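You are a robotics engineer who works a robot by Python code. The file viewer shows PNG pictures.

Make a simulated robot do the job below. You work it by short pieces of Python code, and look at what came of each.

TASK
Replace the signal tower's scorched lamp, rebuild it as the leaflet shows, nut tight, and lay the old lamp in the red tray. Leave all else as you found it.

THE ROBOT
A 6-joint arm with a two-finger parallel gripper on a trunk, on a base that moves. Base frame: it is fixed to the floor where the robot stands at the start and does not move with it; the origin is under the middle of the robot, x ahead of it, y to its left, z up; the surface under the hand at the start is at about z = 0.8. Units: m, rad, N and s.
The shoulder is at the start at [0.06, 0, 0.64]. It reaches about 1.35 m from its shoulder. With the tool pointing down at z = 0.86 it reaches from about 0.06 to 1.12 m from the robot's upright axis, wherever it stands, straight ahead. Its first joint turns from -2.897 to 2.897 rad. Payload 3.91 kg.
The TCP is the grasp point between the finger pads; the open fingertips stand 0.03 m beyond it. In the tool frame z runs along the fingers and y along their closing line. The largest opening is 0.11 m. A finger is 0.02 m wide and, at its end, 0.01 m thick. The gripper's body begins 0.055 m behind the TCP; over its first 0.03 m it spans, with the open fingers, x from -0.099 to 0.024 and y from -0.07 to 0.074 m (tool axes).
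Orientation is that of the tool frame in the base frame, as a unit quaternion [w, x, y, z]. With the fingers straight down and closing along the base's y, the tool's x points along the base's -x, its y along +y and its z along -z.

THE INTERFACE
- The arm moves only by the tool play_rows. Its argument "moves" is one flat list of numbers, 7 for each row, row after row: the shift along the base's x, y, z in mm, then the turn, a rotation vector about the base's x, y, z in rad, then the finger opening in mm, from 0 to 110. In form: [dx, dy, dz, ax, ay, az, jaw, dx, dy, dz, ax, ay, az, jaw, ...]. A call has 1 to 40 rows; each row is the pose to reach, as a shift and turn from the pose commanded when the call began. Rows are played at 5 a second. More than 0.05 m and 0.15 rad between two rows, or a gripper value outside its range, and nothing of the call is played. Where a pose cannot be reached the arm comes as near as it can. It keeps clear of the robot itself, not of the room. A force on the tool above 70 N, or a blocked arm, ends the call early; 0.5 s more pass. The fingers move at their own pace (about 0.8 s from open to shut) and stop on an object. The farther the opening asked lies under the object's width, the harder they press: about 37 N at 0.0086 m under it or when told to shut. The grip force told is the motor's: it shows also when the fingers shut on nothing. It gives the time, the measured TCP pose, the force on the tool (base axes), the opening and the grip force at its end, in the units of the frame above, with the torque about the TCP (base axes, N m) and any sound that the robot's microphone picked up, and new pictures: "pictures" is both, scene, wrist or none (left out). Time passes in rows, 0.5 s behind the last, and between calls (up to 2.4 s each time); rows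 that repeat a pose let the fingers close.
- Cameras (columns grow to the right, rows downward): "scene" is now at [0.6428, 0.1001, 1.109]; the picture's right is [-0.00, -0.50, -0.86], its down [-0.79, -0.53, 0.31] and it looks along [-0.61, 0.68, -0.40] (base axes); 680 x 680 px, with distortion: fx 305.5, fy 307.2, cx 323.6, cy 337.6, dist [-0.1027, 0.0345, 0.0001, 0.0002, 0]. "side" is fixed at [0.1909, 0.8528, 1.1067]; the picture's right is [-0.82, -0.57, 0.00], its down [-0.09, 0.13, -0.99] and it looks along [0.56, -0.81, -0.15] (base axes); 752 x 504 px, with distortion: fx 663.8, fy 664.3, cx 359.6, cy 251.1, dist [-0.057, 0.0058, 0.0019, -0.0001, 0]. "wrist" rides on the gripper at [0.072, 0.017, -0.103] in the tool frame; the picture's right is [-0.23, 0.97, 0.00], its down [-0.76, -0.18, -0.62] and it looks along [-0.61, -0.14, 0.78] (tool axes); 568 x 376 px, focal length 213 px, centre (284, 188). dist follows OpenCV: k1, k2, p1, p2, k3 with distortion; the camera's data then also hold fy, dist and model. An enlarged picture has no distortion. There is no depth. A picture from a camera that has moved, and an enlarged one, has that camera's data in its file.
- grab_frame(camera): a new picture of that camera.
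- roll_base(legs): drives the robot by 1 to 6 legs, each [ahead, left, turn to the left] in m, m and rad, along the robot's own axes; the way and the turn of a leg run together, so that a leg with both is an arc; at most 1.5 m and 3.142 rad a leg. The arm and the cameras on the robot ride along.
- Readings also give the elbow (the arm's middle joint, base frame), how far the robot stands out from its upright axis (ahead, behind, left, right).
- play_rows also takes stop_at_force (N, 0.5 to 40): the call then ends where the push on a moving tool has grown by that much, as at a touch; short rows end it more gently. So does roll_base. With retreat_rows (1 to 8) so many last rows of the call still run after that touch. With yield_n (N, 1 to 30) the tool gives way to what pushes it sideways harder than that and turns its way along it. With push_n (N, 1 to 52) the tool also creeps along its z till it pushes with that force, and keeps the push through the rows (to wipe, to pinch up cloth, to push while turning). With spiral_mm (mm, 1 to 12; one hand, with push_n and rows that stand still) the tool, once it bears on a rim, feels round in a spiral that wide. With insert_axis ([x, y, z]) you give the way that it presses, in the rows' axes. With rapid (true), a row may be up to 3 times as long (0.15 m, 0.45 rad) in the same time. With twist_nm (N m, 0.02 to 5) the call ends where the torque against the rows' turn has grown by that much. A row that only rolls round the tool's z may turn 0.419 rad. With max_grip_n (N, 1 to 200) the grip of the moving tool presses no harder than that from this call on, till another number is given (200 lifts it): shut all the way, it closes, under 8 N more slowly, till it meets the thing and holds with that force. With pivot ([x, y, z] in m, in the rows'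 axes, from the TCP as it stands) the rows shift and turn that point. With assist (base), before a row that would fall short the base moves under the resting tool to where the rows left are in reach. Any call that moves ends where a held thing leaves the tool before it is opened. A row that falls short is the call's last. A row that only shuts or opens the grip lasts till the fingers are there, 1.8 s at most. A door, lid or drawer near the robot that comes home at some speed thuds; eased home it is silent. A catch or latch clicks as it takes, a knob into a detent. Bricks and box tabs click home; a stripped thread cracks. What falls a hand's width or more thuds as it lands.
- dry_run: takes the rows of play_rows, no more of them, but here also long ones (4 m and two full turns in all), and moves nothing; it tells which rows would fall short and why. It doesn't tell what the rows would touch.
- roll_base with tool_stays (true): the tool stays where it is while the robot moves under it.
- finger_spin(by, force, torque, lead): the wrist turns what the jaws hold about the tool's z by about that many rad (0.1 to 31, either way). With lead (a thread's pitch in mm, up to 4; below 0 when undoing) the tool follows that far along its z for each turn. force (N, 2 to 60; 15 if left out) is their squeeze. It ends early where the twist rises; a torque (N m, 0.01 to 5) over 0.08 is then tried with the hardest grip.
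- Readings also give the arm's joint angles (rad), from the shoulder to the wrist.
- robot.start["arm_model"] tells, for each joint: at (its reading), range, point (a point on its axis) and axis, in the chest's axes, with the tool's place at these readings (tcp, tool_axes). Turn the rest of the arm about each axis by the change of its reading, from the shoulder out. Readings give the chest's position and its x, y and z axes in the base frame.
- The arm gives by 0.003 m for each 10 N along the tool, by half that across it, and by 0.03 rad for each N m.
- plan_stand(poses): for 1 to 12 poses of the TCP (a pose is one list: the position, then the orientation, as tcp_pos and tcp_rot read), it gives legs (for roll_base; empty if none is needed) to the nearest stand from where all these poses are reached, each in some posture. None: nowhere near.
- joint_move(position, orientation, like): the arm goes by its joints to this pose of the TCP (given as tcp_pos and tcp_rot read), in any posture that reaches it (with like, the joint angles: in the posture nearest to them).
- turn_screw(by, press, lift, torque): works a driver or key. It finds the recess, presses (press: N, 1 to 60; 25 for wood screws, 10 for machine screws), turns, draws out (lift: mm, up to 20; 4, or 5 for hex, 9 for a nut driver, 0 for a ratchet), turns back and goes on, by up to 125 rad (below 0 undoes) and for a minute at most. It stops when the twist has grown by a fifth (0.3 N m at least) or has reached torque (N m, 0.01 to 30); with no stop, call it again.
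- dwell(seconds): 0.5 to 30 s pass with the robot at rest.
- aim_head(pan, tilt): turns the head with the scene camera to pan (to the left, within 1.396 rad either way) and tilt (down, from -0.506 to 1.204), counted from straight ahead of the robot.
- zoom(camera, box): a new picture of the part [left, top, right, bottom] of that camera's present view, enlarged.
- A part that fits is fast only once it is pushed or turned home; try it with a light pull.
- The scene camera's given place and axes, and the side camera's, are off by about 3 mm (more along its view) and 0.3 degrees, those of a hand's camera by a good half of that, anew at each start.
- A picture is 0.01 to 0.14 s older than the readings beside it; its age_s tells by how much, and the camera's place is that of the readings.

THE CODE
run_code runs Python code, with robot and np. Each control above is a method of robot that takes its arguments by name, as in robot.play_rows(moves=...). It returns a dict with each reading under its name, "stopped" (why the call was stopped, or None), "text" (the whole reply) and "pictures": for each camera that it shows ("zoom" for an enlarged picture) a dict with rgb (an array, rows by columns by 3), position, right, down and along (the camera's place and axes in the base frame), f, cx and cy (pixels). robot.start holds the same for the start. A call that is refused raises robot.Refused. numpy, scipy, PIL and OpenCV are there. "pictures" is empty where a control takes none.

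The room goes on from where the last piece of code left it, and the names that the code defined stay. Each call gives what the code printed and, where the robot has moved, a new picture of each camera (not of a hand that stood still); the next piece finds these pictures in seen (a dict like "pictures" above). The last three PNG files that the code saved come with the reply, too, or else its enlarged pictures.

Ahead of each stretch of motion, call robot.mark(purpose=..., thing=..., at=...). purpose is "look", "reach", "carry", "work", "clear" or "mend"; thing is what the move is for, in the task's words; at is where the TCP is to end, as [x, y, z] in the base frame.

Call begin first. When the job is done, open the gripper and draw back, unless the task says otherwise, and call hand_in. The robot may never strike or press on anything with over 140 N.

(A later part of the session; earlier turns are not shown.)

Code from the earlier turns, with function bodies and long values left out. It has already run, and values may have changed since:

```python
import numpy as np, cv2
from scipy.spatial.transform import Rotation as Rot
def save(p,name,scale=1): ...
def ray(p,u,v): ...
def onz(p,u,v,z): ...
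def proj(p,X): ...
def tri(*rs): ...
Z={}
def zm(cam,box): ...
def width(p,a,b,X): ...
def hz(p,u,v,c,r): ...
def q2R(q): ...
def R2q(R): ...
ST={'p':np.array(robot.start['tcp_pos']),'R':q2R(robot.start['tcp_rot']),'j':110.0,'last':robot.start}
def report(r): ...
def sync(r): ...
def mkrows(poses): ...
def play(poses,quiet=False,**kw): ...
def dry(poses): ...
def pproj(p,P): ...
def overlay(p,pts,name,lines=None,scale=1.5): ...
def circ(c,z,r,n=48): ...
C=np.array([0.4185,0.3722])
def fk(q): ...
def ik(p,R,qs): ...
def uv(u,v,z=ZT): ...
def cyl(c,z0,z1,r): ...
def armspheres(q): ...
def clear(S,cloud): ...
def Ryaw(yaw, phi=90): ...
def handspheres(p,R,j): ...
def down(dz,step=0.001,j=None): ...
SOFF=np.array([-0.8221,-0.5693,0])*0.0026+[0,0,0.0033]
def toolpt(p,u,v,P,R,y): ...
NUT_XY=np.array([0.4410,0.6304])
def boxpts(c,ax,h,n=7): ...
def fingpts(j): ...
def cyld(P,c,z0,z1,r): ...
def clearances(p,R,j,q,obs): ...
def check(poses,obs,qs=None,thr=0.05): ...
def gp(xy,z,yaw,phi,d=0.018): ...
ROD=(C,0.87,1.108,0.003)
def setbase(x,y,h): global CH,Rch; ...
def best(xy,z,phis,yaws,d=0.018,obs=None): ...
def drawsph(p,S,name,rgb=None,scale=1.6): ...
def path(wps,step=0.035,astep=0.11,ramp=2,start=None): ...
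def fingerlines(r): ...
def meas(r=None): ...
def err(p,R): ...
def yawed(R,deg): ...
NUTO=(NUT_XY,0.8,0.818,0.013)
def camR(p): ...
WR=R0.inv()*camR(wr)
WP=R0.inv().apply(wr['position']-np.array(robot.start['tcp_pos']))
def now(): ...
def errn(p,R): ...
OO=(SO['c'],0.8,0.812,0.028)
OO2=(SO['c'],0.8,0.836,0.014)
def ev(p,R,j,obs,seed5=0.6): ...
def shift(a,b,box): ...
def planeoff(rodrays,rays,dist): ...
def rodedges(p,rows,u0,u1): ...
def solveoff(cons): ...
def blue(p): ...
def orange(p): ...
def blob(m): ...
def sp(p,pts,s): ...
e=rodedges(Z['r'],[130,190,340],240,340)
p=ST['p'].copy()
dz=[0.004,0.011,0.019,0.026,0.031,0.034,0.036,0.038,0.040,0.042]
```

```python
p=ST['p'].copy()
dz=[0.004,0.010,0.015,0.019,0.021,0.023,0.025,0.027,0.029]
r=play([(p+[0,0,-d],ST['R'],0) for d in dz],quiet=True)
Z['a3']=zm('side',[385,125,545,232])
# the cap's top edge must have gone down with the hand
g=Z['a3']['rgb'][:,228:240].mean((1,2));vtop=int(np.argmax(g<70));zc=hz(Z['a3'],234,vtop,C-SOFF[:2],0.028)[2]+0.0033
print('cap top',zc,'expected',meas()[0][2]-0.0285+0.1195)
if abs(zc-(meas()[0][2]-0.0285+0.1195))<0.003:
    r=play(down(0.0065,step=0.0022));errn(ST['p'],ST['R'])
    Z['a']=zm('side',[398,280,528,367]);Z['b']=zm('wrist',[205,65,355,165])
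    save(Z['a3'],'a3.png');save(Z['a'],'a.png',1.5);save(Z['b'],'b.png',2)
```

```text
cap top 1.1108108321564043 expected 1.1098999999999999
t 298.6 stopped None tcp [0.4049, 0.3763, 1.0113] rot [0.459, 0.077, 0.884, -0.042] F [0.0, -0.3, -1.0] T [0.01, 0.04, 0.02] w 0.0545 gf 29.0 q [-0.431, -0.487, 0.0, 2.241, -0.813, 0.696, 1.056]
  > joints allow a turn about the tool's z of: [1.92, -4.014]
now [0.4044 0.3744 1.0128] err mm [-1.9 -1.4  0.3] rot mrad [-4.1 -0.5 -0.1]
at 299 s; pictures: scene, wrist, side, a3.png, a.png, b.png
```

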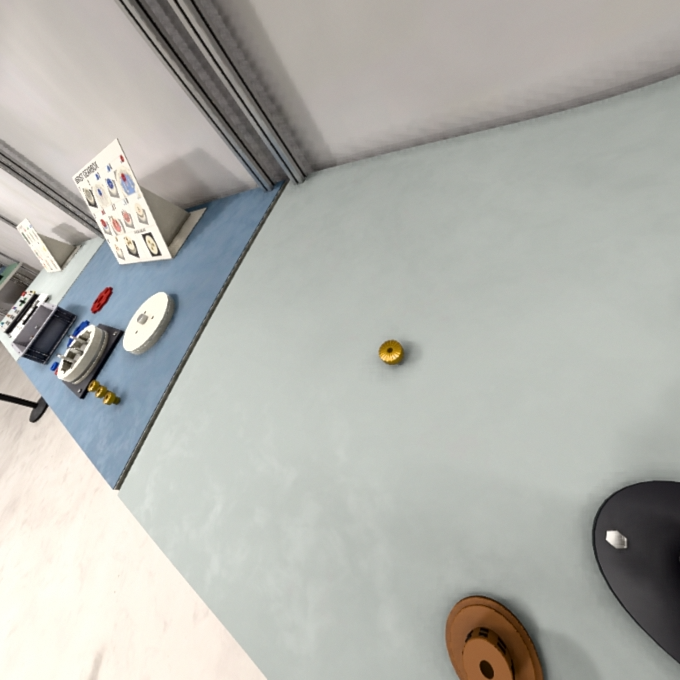

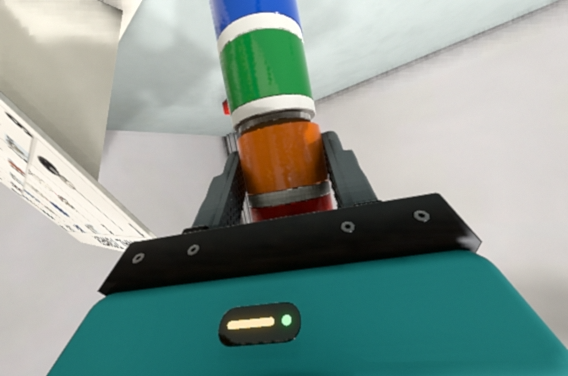

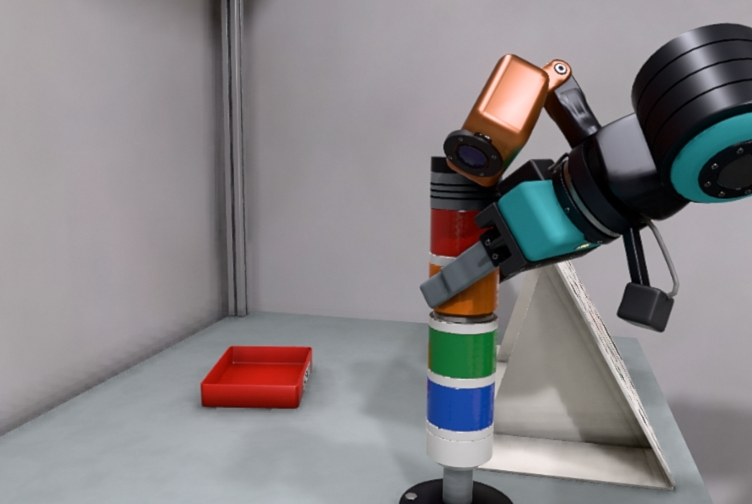

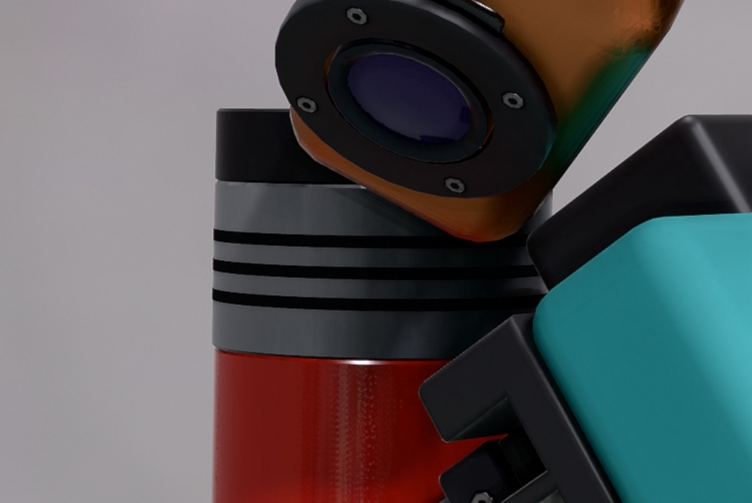

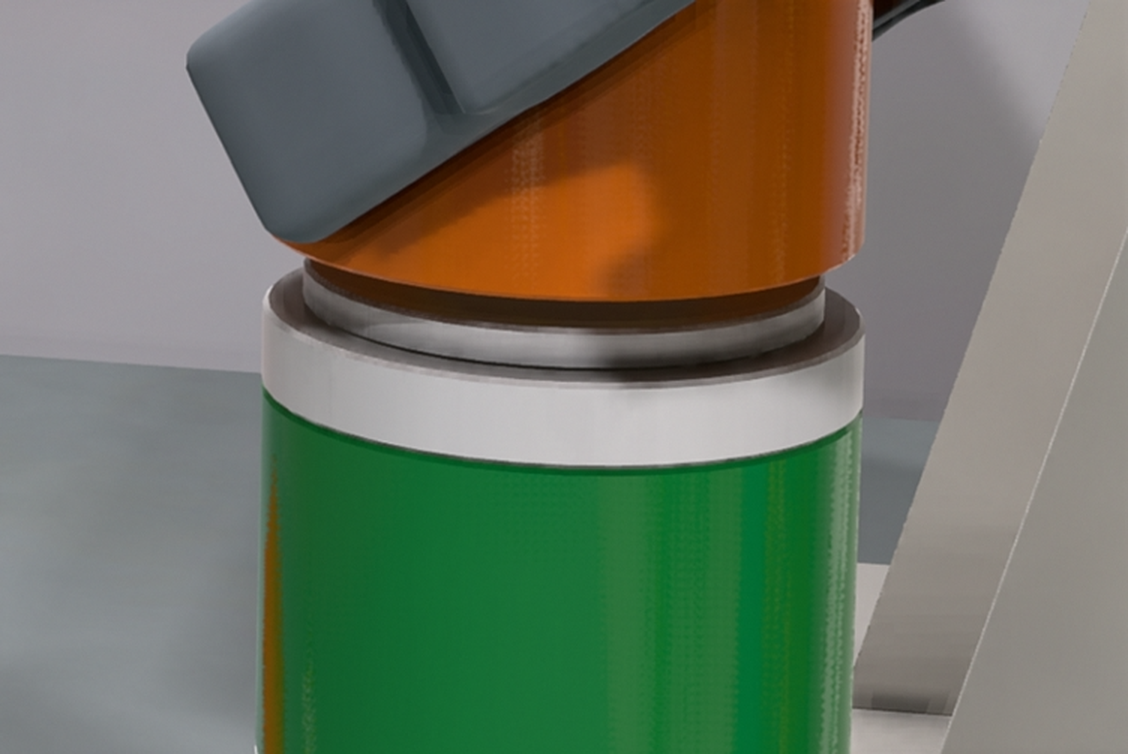

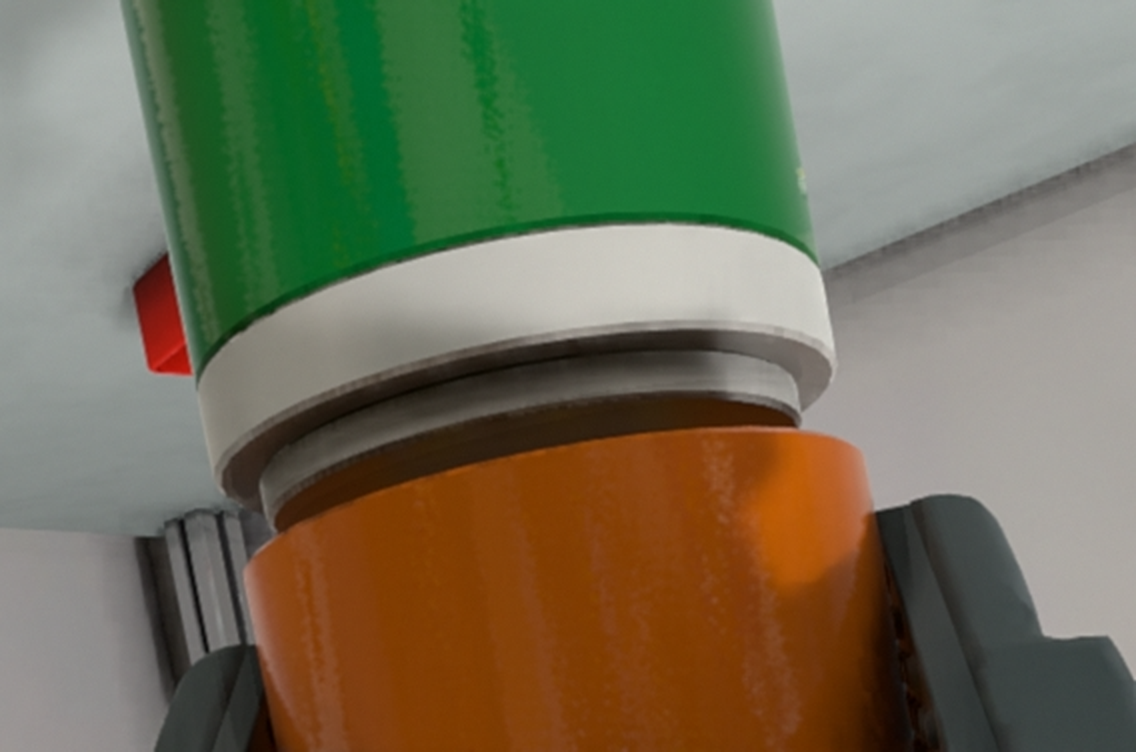

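```python
p=ST['p']+[0.0002,-0.0011,0];z0=meas()[0][2]
r=play([(p+[0,0,-0.001*(i+1)],ST['R'],0) for i in range(13)],stop_at_force=5);errn(ST['p'],ST['R']);print('sank',z0-meas()[0][2])
Z['a']=zm('side',[398,280,528,367]);Z['b']=zm('wrist',[205,65,355,165])
```

```text
t 301.4 stopped stopped in row 11: the force on the tool changed by as much as was asked; the commanded pose now lies on the row's line, as far along as the tool got tcp [0.4044, 0.3733, 1.0051] rot [0.459, 0.076, 0.884, -0.041] F [-0.1, 0.1, 0.0] T [-0.05, 0.01, 0.01] w 0.0545 gf 28.6 q [-0.429, -0.485, 0.0, 2.253, -0.822, 0.684, 1.068]
  > joints allow a turn about the tool's z of: [1.92, -4.014]
  > stopped in row 11: the force on the tool changed by as much as was asked; the commanded pose now lies on the row's line, as far along as the tool got
now [0.406  0.3736 1.0044] err mm [ 1.6  0.3 -0.7] rot mrad [ 0.9 -2.4 -0.6]
sank 0.006199999999999983
at 301 s; pictures: scene, wrist, side, 332_zoom.png, 333_zoom.png
```

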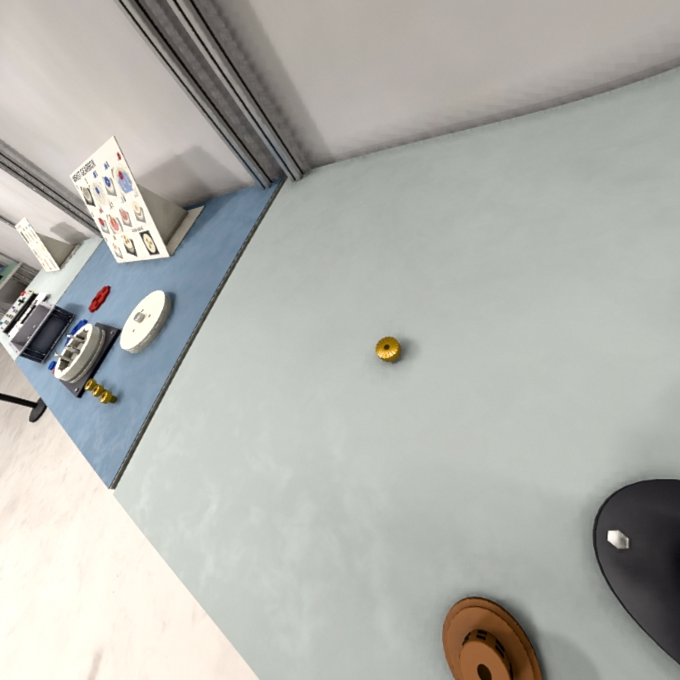

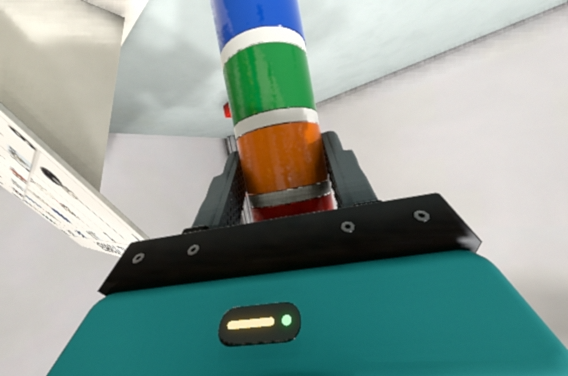

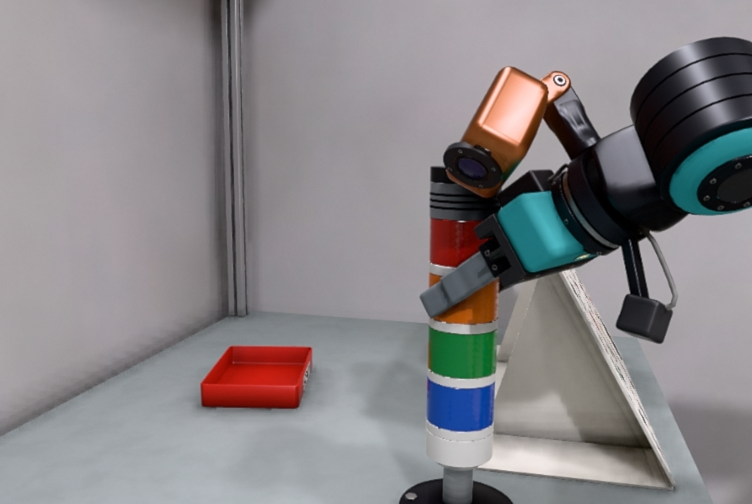

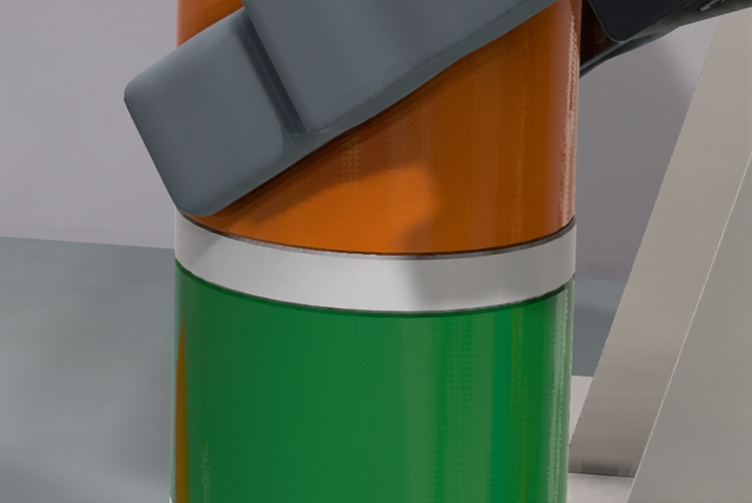

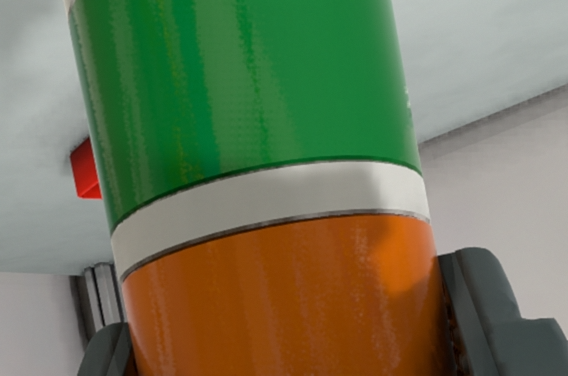

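```python
OB={'tower':(C,0.8,1.096,.028),'rod':ROD,'nut':NUTO,'O':OO,'O2':OO2}
YN=24;Rn_=Ryaw(YN,90);pN=np.r_[NUT_XY,0.8335]
p=ST['p'];ho=ST['R'].apply([0,0,1])
ps=path([(p-ho*0.06,None,88),(p-ho*0.09+[0,0.05,-0.005],Ryaw(-6,40),80),([0.39,0.56,0.99],Ryaw(12,68),55),(pN+[-0.004,-0.004,0.075],Ryaw(23,88),44),(pN+[0,0,0.03],Rn_,44)],step=0.032,start=(p,ST['R'],82))
check(ps,OB);dry(ps)
robot.mark(purpose='clear',thing='orange lens',at=(p-ho*0.06).tolist())
r=play([(ST['p'],ST['R'],82)],quiet=True)
robot.mark(purpose='reach',thing='nut',at=pN.tolist())
r=play(ps);err(ST['p'],ST['R']);pn,Rn=errn(ST['p'],ST['R'])
Z['b']=zm('wrist',[220,80,360,173])
overlay(Z['b'],[],'ob.png',fingerlines(r)+[circ(NUT_XY,0.818,.013)],2)
```

```text
rows 17 ikerr 0.0000 {'fing-table': (0.033, 16), 'hand-tower': (0.021, 0), 'fing-tower': (0.011, 0), 'hand-rod': (0.042, 0), 'fing-rod': (0.036, 0), 'fing-nut': (0.018, 16)} qend [-0.63  0.05  0.    1.91  0.    1.19  0.21] min|q5| 0.70 max dq 0.10
every row is in reach
t 306.5 stopped None tcp [0.4404, 0.6314, 0.8629] rot [-0.001, -0.208, 0.978, -0.003] F [0.4, 0.4, 0.4] T [-0.01, -0.01, 0.0] w 0.0435 gf 0.0 q [-0.639, 0.045, 0.0, 1.904, -0.007, 1.19, 0.222]
  > joints allow a turn about the tool's z of: [2.793, -3.142]
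err mm [-0.6  1.  -0.6] rot mrad [-6.3  0.7  0.2]
now [0.4413 0.6309 0.8621] err mm [ 0.3  0.5 -1.4] rot mrad [-4.9 -3.5  0.9]
at 307 s; pictures: scene, wrist, side, ob.png
```

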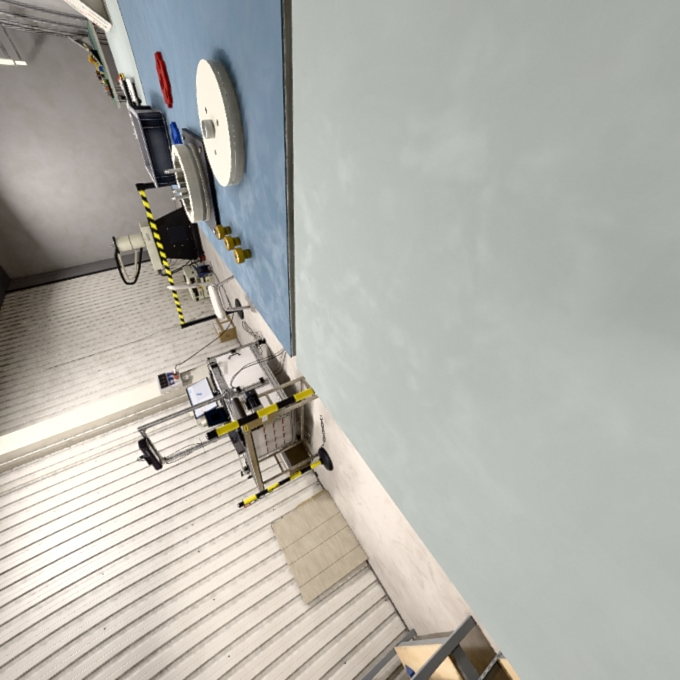

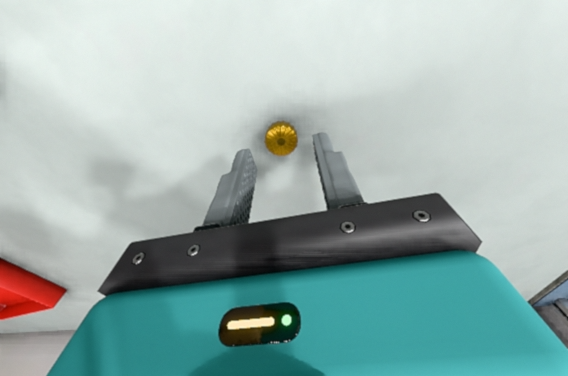

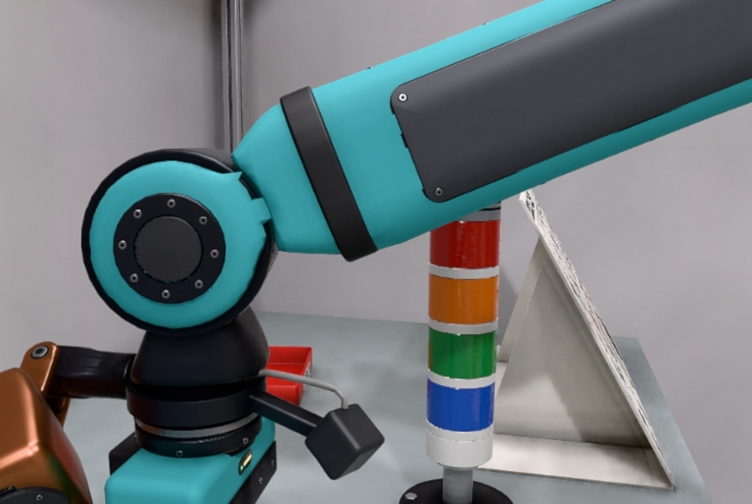

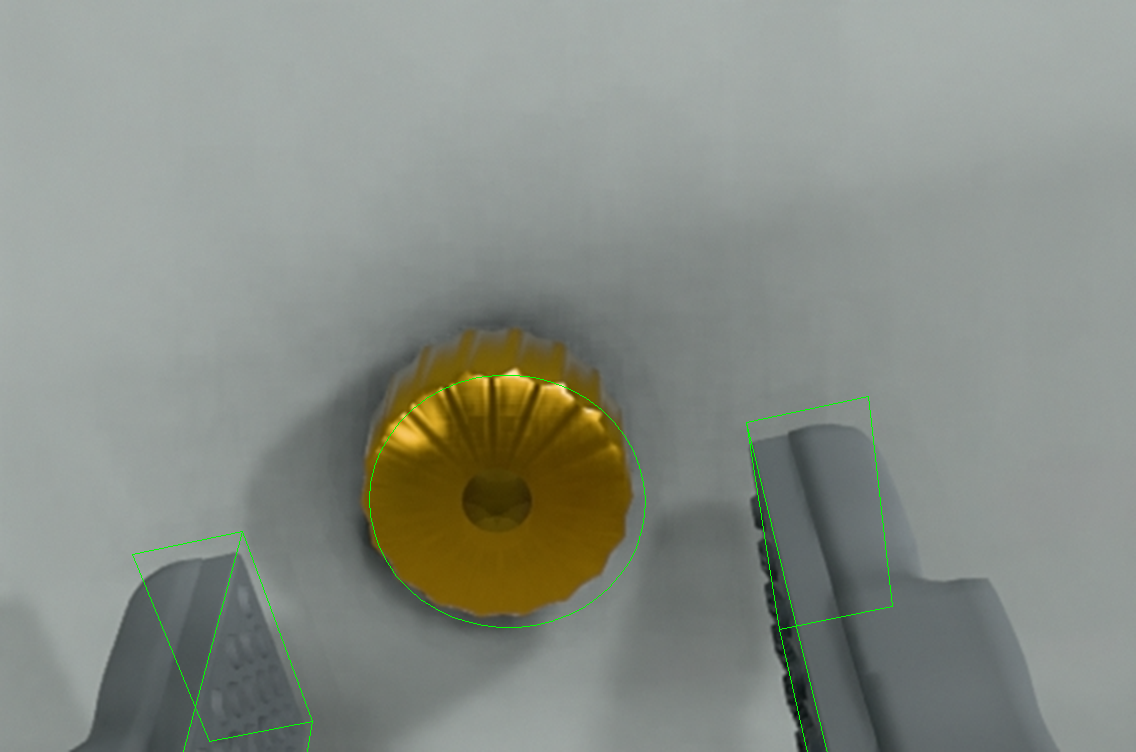

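```python
def toolxy(p,u,v,zt):
    d=np.array([(u-p['cx'])/p['f'],(v-p['cy'])/p['f'],1]);d=WR.apply(d);return (WP+d*(zt-WP[2])/d[2])[:2]
Zref=zm('wrist',[220,100,360,193])
ref=toolxy(Zref,258,261.5,0.0143);cur=toolxy(Z['b'],248.5,250,0.8625-0.818);print(ref,cur)
d=ST['R'].apply(np.r_[cur-ref,0]);print(d)
tg=ST['p']+[d[0],d[1],0.8333-0.8625]
r=play(path([(tg,Rot.from_rotvec([0.004,0.001,0])*ST['R'],36)],step=0.009,ramp=2));errn(tg,Rn_)
Z['b']=zm('wrist',[220,100,360,193])
```

```text
[-0.00049107  0.00060682] [ 0.00132097 -0.00087764]
[-1.05159549e-03 -2.09314911e-03 -8.50976031e-21]
t 308.4 stopped None tcp [0.4414, 0.6287, 0.8337] rot [-0.001, -0.208, 0.978, 0.0] F [-0.2, -0.2, -0.1] T [-0.02, 0.0, 0.02] w 0.0357 gf 0.1 q [-0.634, 0.059, 0.0, 1.944, 0.0, 1.136, 0.213]
  > joints allow a turn about the tool's z of: [2.793, -3.142]
now [0.4424 0.629  0.8342] err mm [ 2.5  0.7 -0.1] rot mrad [ 0.4 -2.1  0.8]
at 308 s; pictures: scene, wrist, side, 341_zoom.png, 344_zoom.png
```

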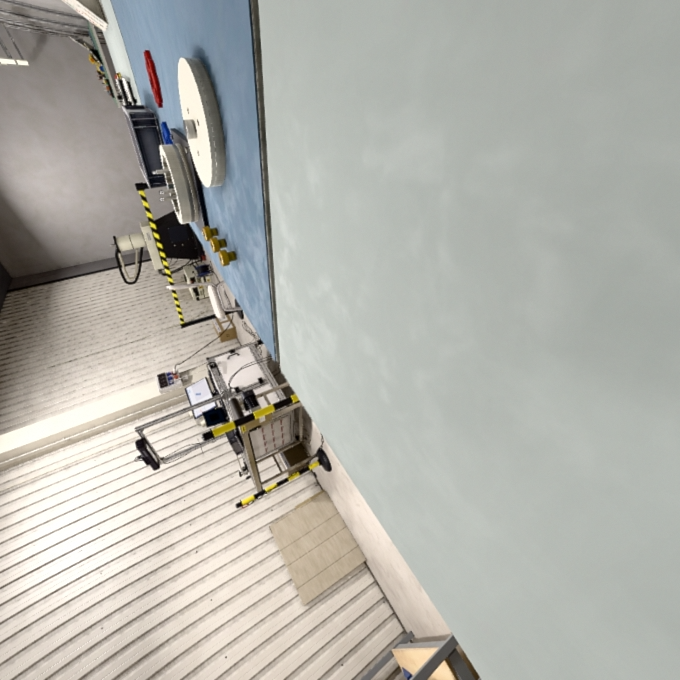

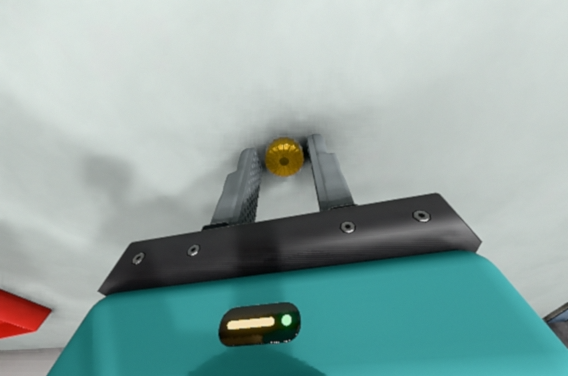

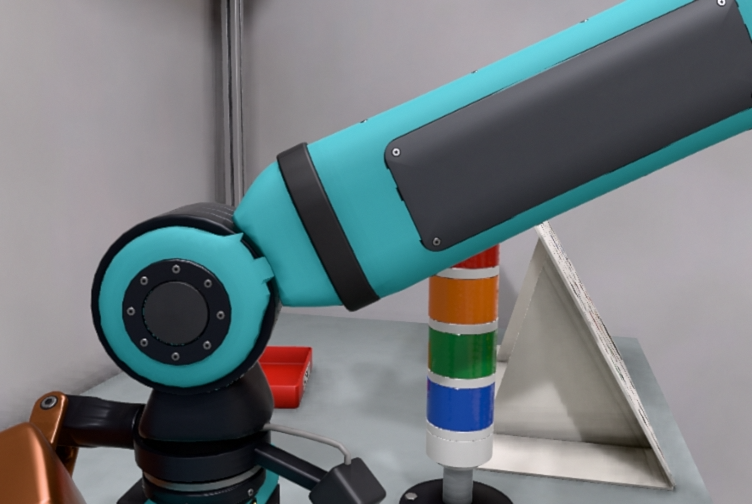

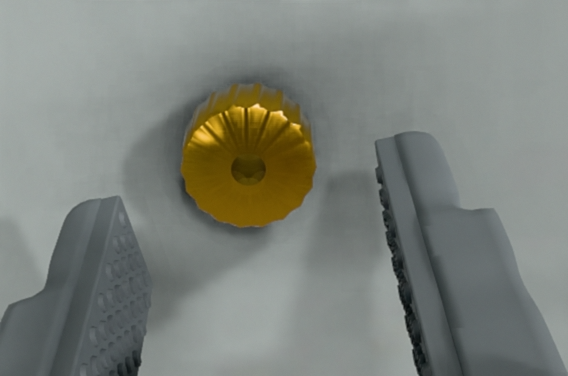

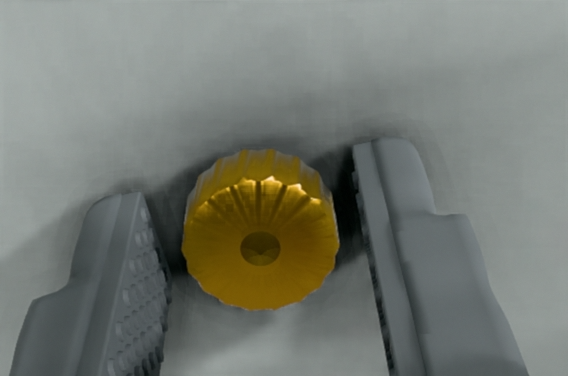

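```python
cur=toolxy(Z['b'],260,248.5,0.8338-0.818);d=ST['R'].apply(np.r_[cur-ref,0]);print(cur-ref,d)
p=ST['p']+[d[0],d[1],-0.0005]
r=play([(p,ST['R'],32)],quiet=True)
topN=np.array([C[0],C[1],1.105+0.0333+0.006])
robot.mark(purpose='carry',thing='nut',at=[C[0],C[1],1.133])
r=play([(p,ST['R'],0)],max_grip_n=32);errn(p,Rn_)
Z['nut_g']=zm('wrist',[220,100,360,193])
ps=path([(p+[0,0,0.08],None,0),([0.435,0.57,1.07],None,0),([0.424,0.45,1.16],None,0),(topN+[0.001,0.012,0.016],None,0),(topN,None,0)],step=0.018,ramp=4);print(len(ps))
check(ps[::2]+ps[-1:],{k:v for k,v in OB.items() if k!='nut'})
r=play(ps);err(topN,Rn_);errn(topN,Rn_)
Z['a']=zm('side',[405,110,530,194]);Z['b']=zm('wrist',[220,100,360,193])
```

```text
[0.00142124 0.00066277] [-1.56793652e-03  2.73945917e-05  1.67752439e-06]
t 310.3 stopped None tcp [0.4407, 0.6293, 0.8337] rot [-0.001, -0.208, 0.978, -0.001] F [-0.4, -0.8, -0.8] T [0.04, 0.01, 0.01] w 0.0249 gf 29.7 q [-0.634, 0.059, 0.0, 1.946, -0.002, 1.138, 0.213]
  > mean force: [-0.08, 0.18, -0.07]
  > joints allow a turn about the tool's z of: [2.793, -3.142]
now [0.4418 0.6272 0.8318] err mm [ 3.4 -1.1 -2. ] rot mrad [-2.6  0.5 -0.3]
32
rows 17 ikerr 0.0000 {'fing-table': (0.007, 0), 'fing-tower': (0.018, 16), 'fing-rod': (0.006, 16)} qend [-0.2  -0.19  0.    1.63  0.    1.7  -0.22] min|q5| 1.14 max dq 0.07
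t 317.2 stopped None tcp [0.4202, 0.3726, 1.1451] rot [-0.001, -0.208, 0.978, -0.001] F [0.2, 0.0, -0.1] T [-0.02, 0.0, -0.01] w 0.0248 gf 28.4 q [-0.211, -0.187, 0.0, 1.623, -0.002, 1.709, -0.209]
  > joints allow a turn about the tool's z of: [3.142, -2.793]
err mm [1.7 0.4 0.8] rot mrad [-2.4  1.5  0.2]
now [0.4187 0.3722 1.144 ] err mm [ 0.2  0.  -0.3] rot mrad [0.4 0.2 1. ]
at 317 s; pictures: scene, wrist, side, 349_zoom.png, 352_zoom.png, 353_zoom.png
```

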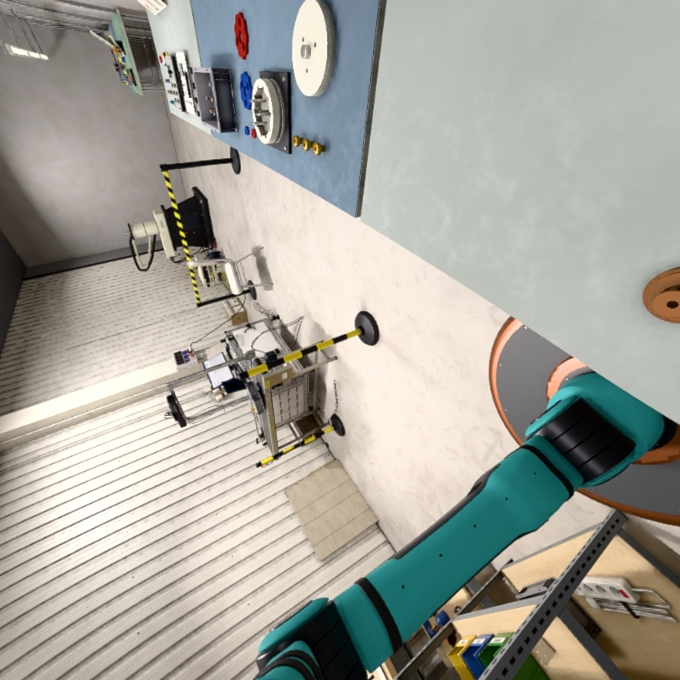

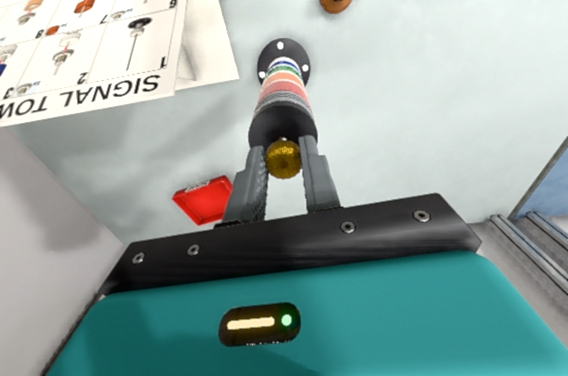

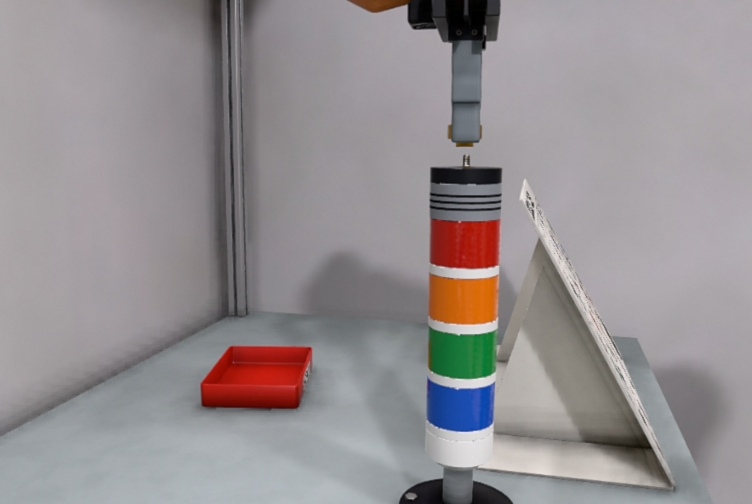

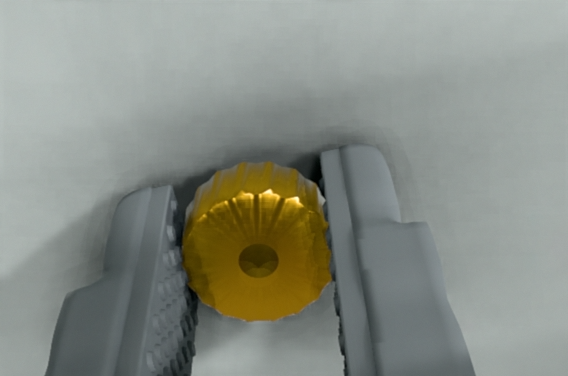

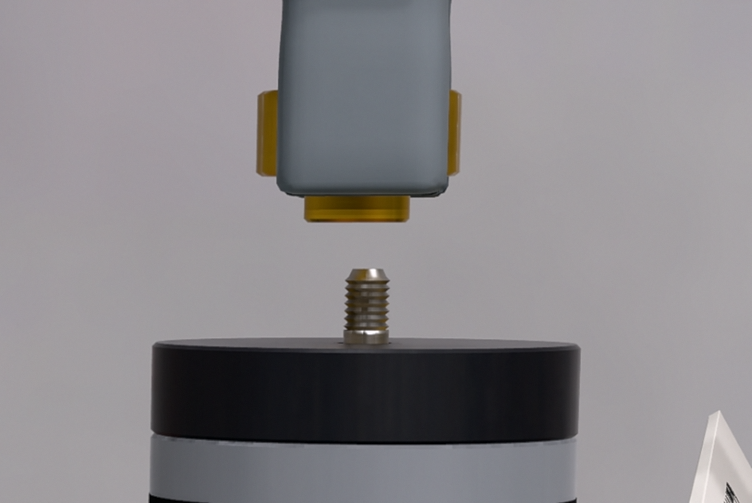

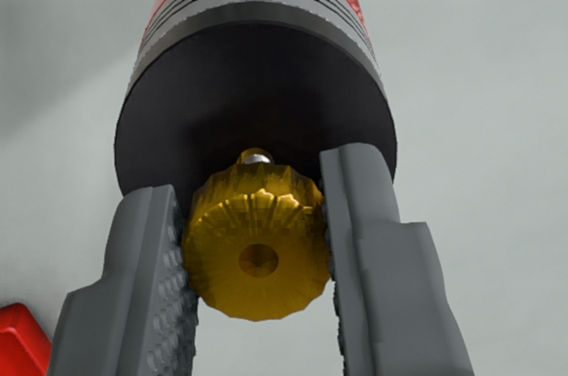

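```python
r=play(path([(ST['p']+[-0.0013,-0.0008,-0.004],None,0)],step=0.0015,ramp=0));errn(topN,Rn_)
Z['a']=zm('side',[405,110,530,194]);Z['b']=zm('wrist',[220,100,360,193])
```

```text
t 318.9 stopped None tcp [0.4181, 0.3722, 1.1394] rot [-0.001, -0.208, 0.978, -0.001] F [-0.4, -0.5, 0.0] T [0.01, 0.01, -0.03] w 0.0248 gf 28.6 q [-0.209, -0.192, 0.0, 1.634, -0.002, 1.7, -0.211]
  > joints allow a turn about the tool's z of: [3.142, -2.793]
now [0.4192 0.3718 1.1395] err mm [ 0.7 -0.4 -4.8] rot mrad [-0.9  0.4  0. ]
at 319 s; pictures: scene, wrist, side, 357_zoom.png, 358_zoom.png
```

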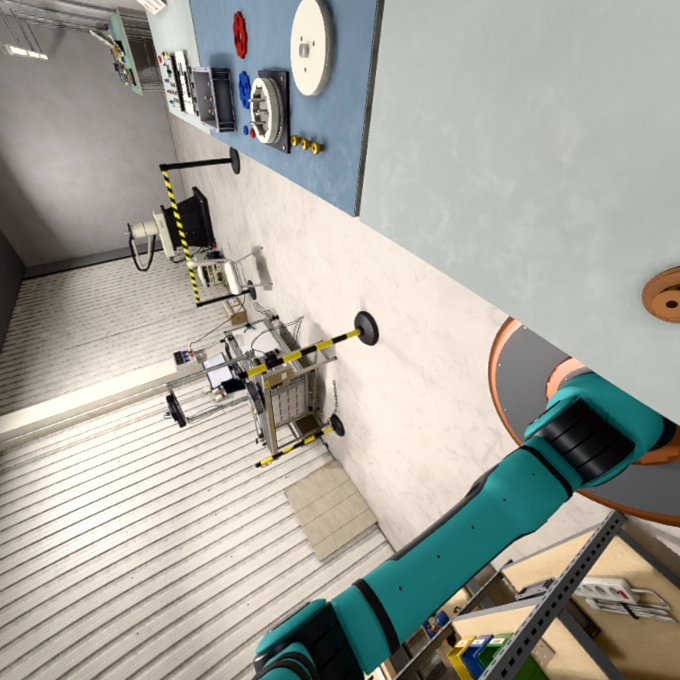

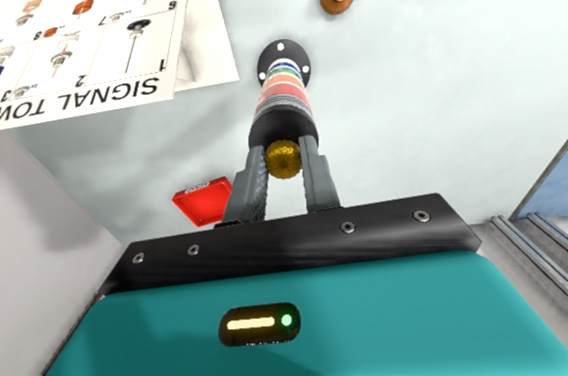

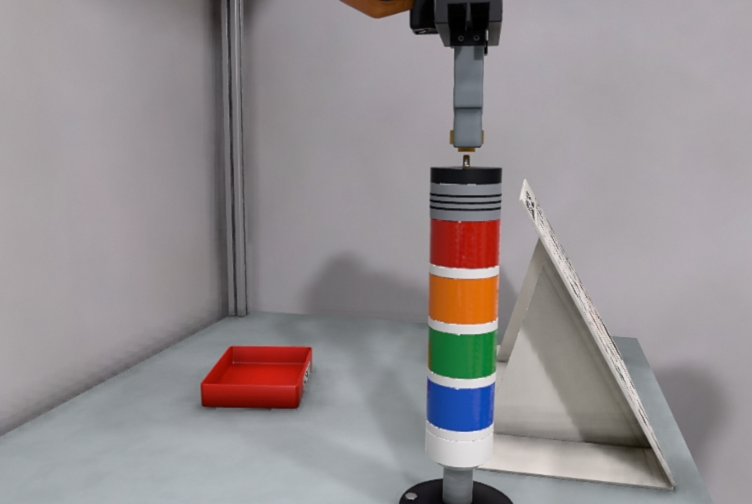

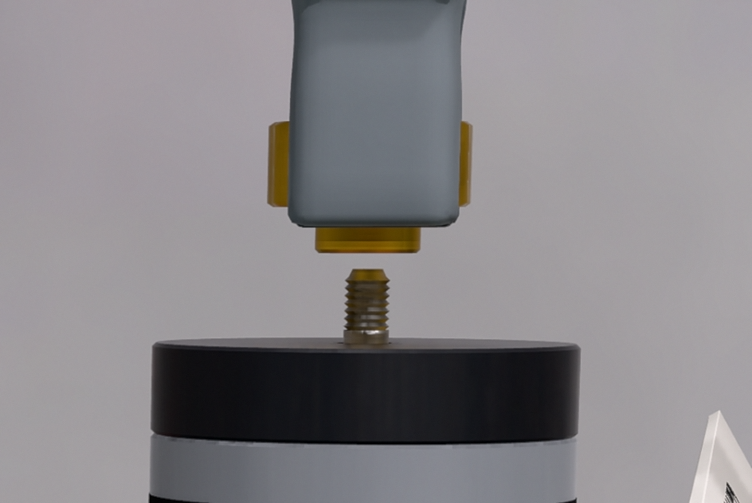

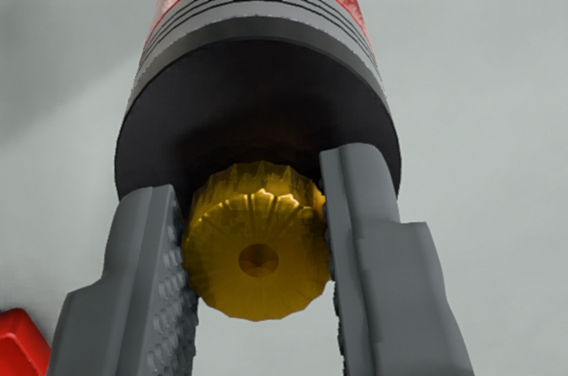

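```python
r=play(down(0.012),stop_at_force=3);errn(topN,Rn_)
Z['a']=zm('side',[405,110,530,194]);Z['b']=zm('wrist',[220,100,360,193])
```

```text
t 321.0 stopped stopped in row 8: the force on the tool changed by as much as was asked; the commanded pose now lies on the row's line, as far along as the tool got tcp [0.4181, 0.3722, 1.1329] rot [-0.003, -0.208, 0.978, 0.0] F [-2.2, 0.4, 0.6] T [0.02, 0.06, 0.02] w 0.0247 gf 28.2 q [-0.209, -0.192, 0.0, 1.648, -0.002, 1.689, -0.211]
  > joints allow a turn about the tool's z of: [3.142, -2.793]
  > stopped in row 8: the force on the tool changed by as much as was asked; the commanded pose now lies on the row's line, as far along as the tool got
now [0.4183 0.3718 1.1326] err mm [ -0.2  -0.4 -11.7] rot mrad [-0.8  2.3 -1.1]
at 321 s; pictures: scene, wrist, side, 362_zoom.png, 363_zoom.png
```

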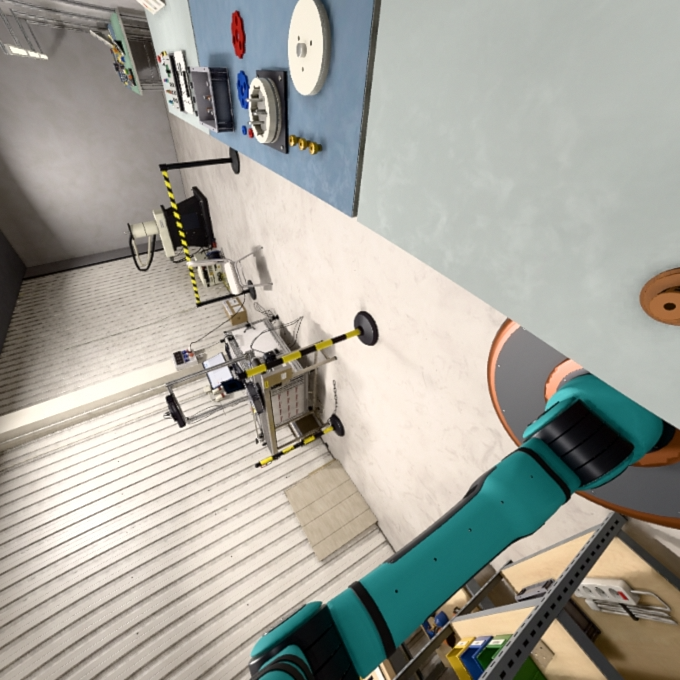

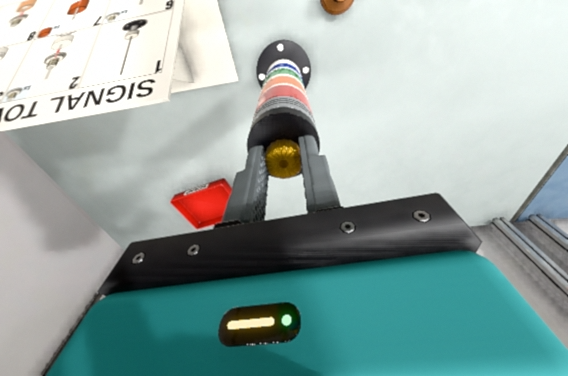

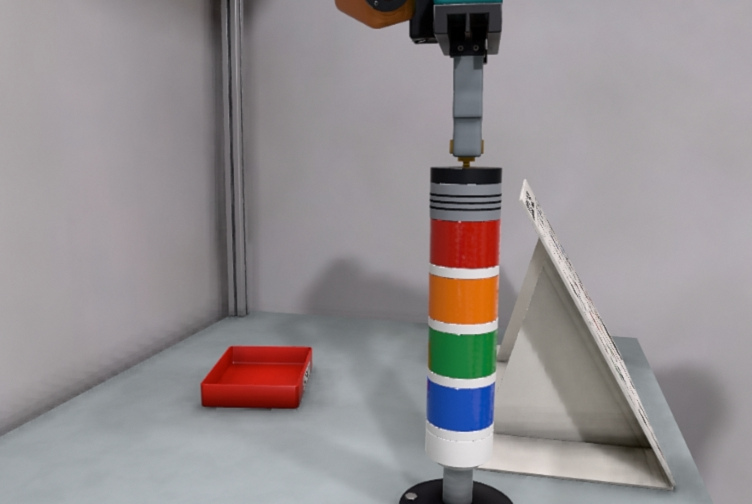

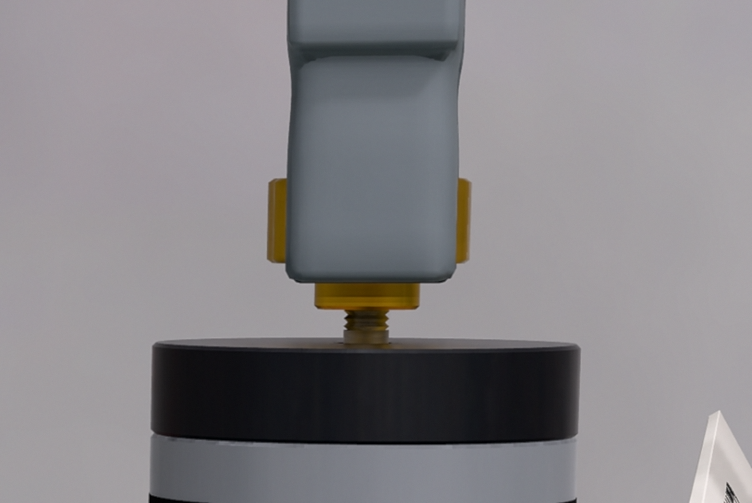

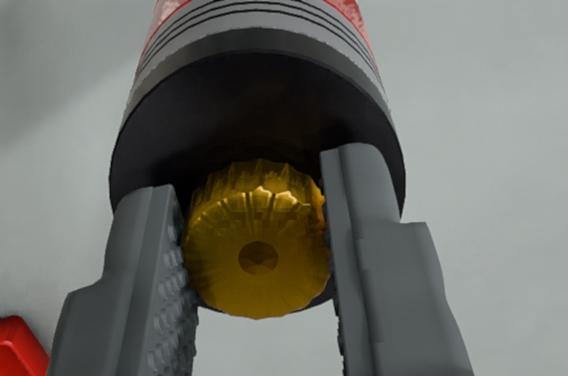

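```python
robot.mark(purpose='work',thing='nut',at=[C[0],C[1],1.1285])
r=robot.finger_spin(by=6.0,force=15,lead=1.0);report(r);sync(r);ST['j']=r['gripper_width']*1000
Z['a']=zm('side',[405,110,530,194]);Z['b']=zm('wrist',[220,100,360,193])
```

```text
t 346.5 stopped None tcp [0.42, 0.372, 1.1329] rot [-0.005, -0.341, 0.94, -0.001] F [-0.3, 0.6, 0.4] T [-0.01, -0.02, -0.01] w 0.0389 gf 0.1 q [-0.211, -0.19, 0.0, 1.648, -0.002, 1.693, -0.489]
  > mean force: [0.15, -0.32, -0.59]
  > fingers rolled: 6.004
  > strokes: 4
at 347 s; pictures: scene, wrist, side, 366_zoom.png, 367_zoom.png
```

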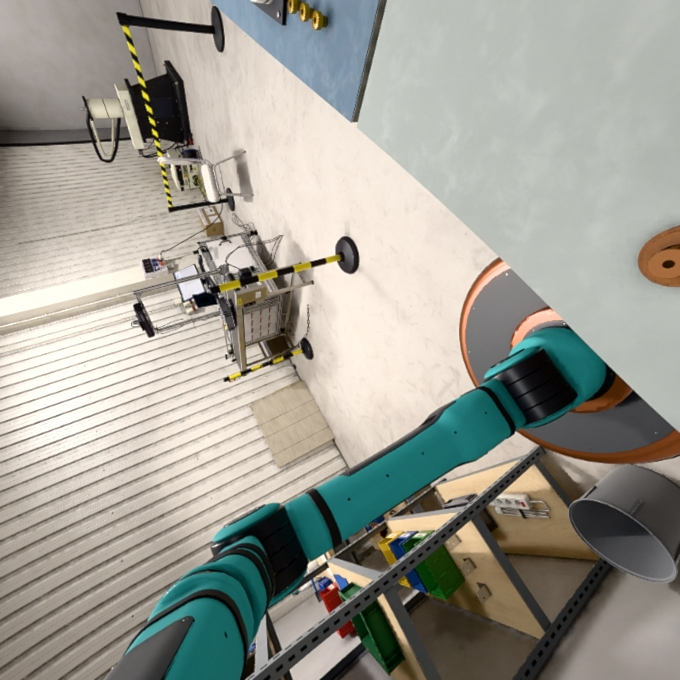

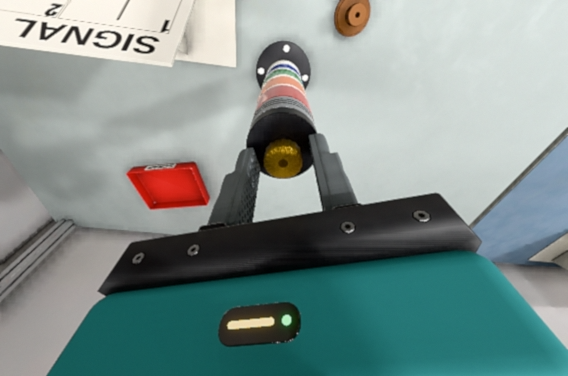

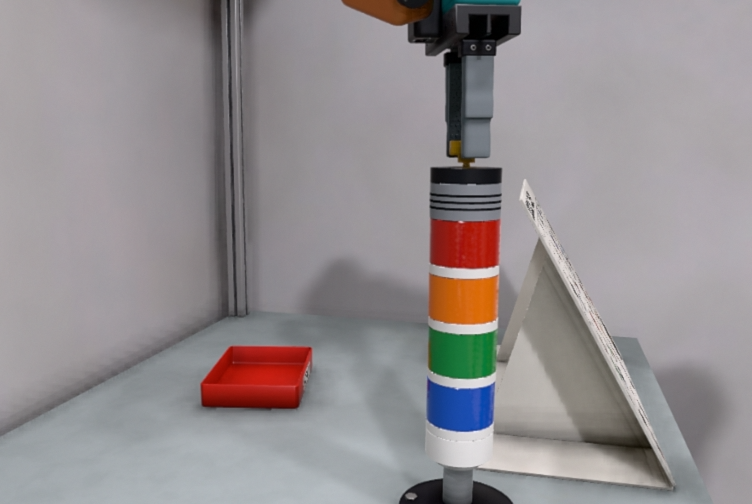

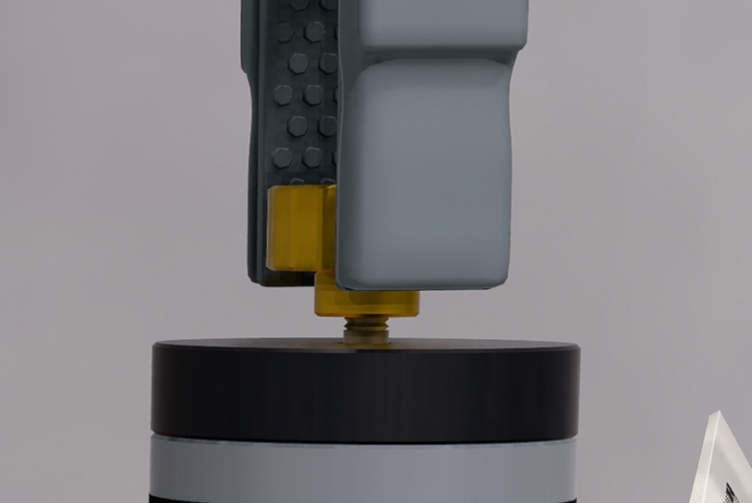

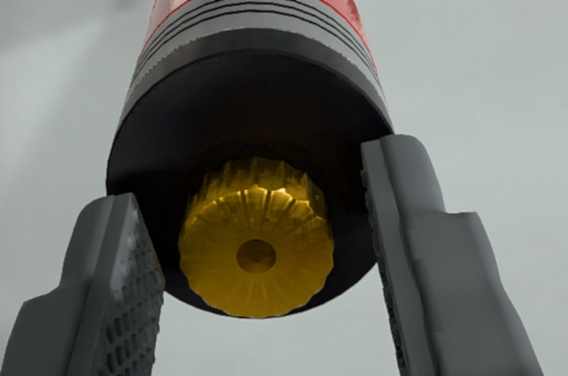

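```python
r=robot.finger_spin(by=31,force=15,torque=0.5,lead=1.0);report(r);sync(r);ST['j']=r['gripper_width']*1000
Z['a']=zm('side',[405,110,530,194])
```

```text
t 406.0 stopped None tcp [0.4197, 0.3727, 1.1293] rot [0.004, 0.942, 0.336, 0.0] F [0.2, 0.4, 0.9] T [0.01, 0.02, 0.03] w 0.039 gf 0.0 q [-0.215, -0.195, 0.0, 1.658, -0.009, 1.677, 2.667]
  > mean force: [0.57, 0.01, -0.02]
  > fingers rolled: 18.85
  > strokes: 7
at 406 s; pictures: scene, wrist, side, 370_zoom.png
```

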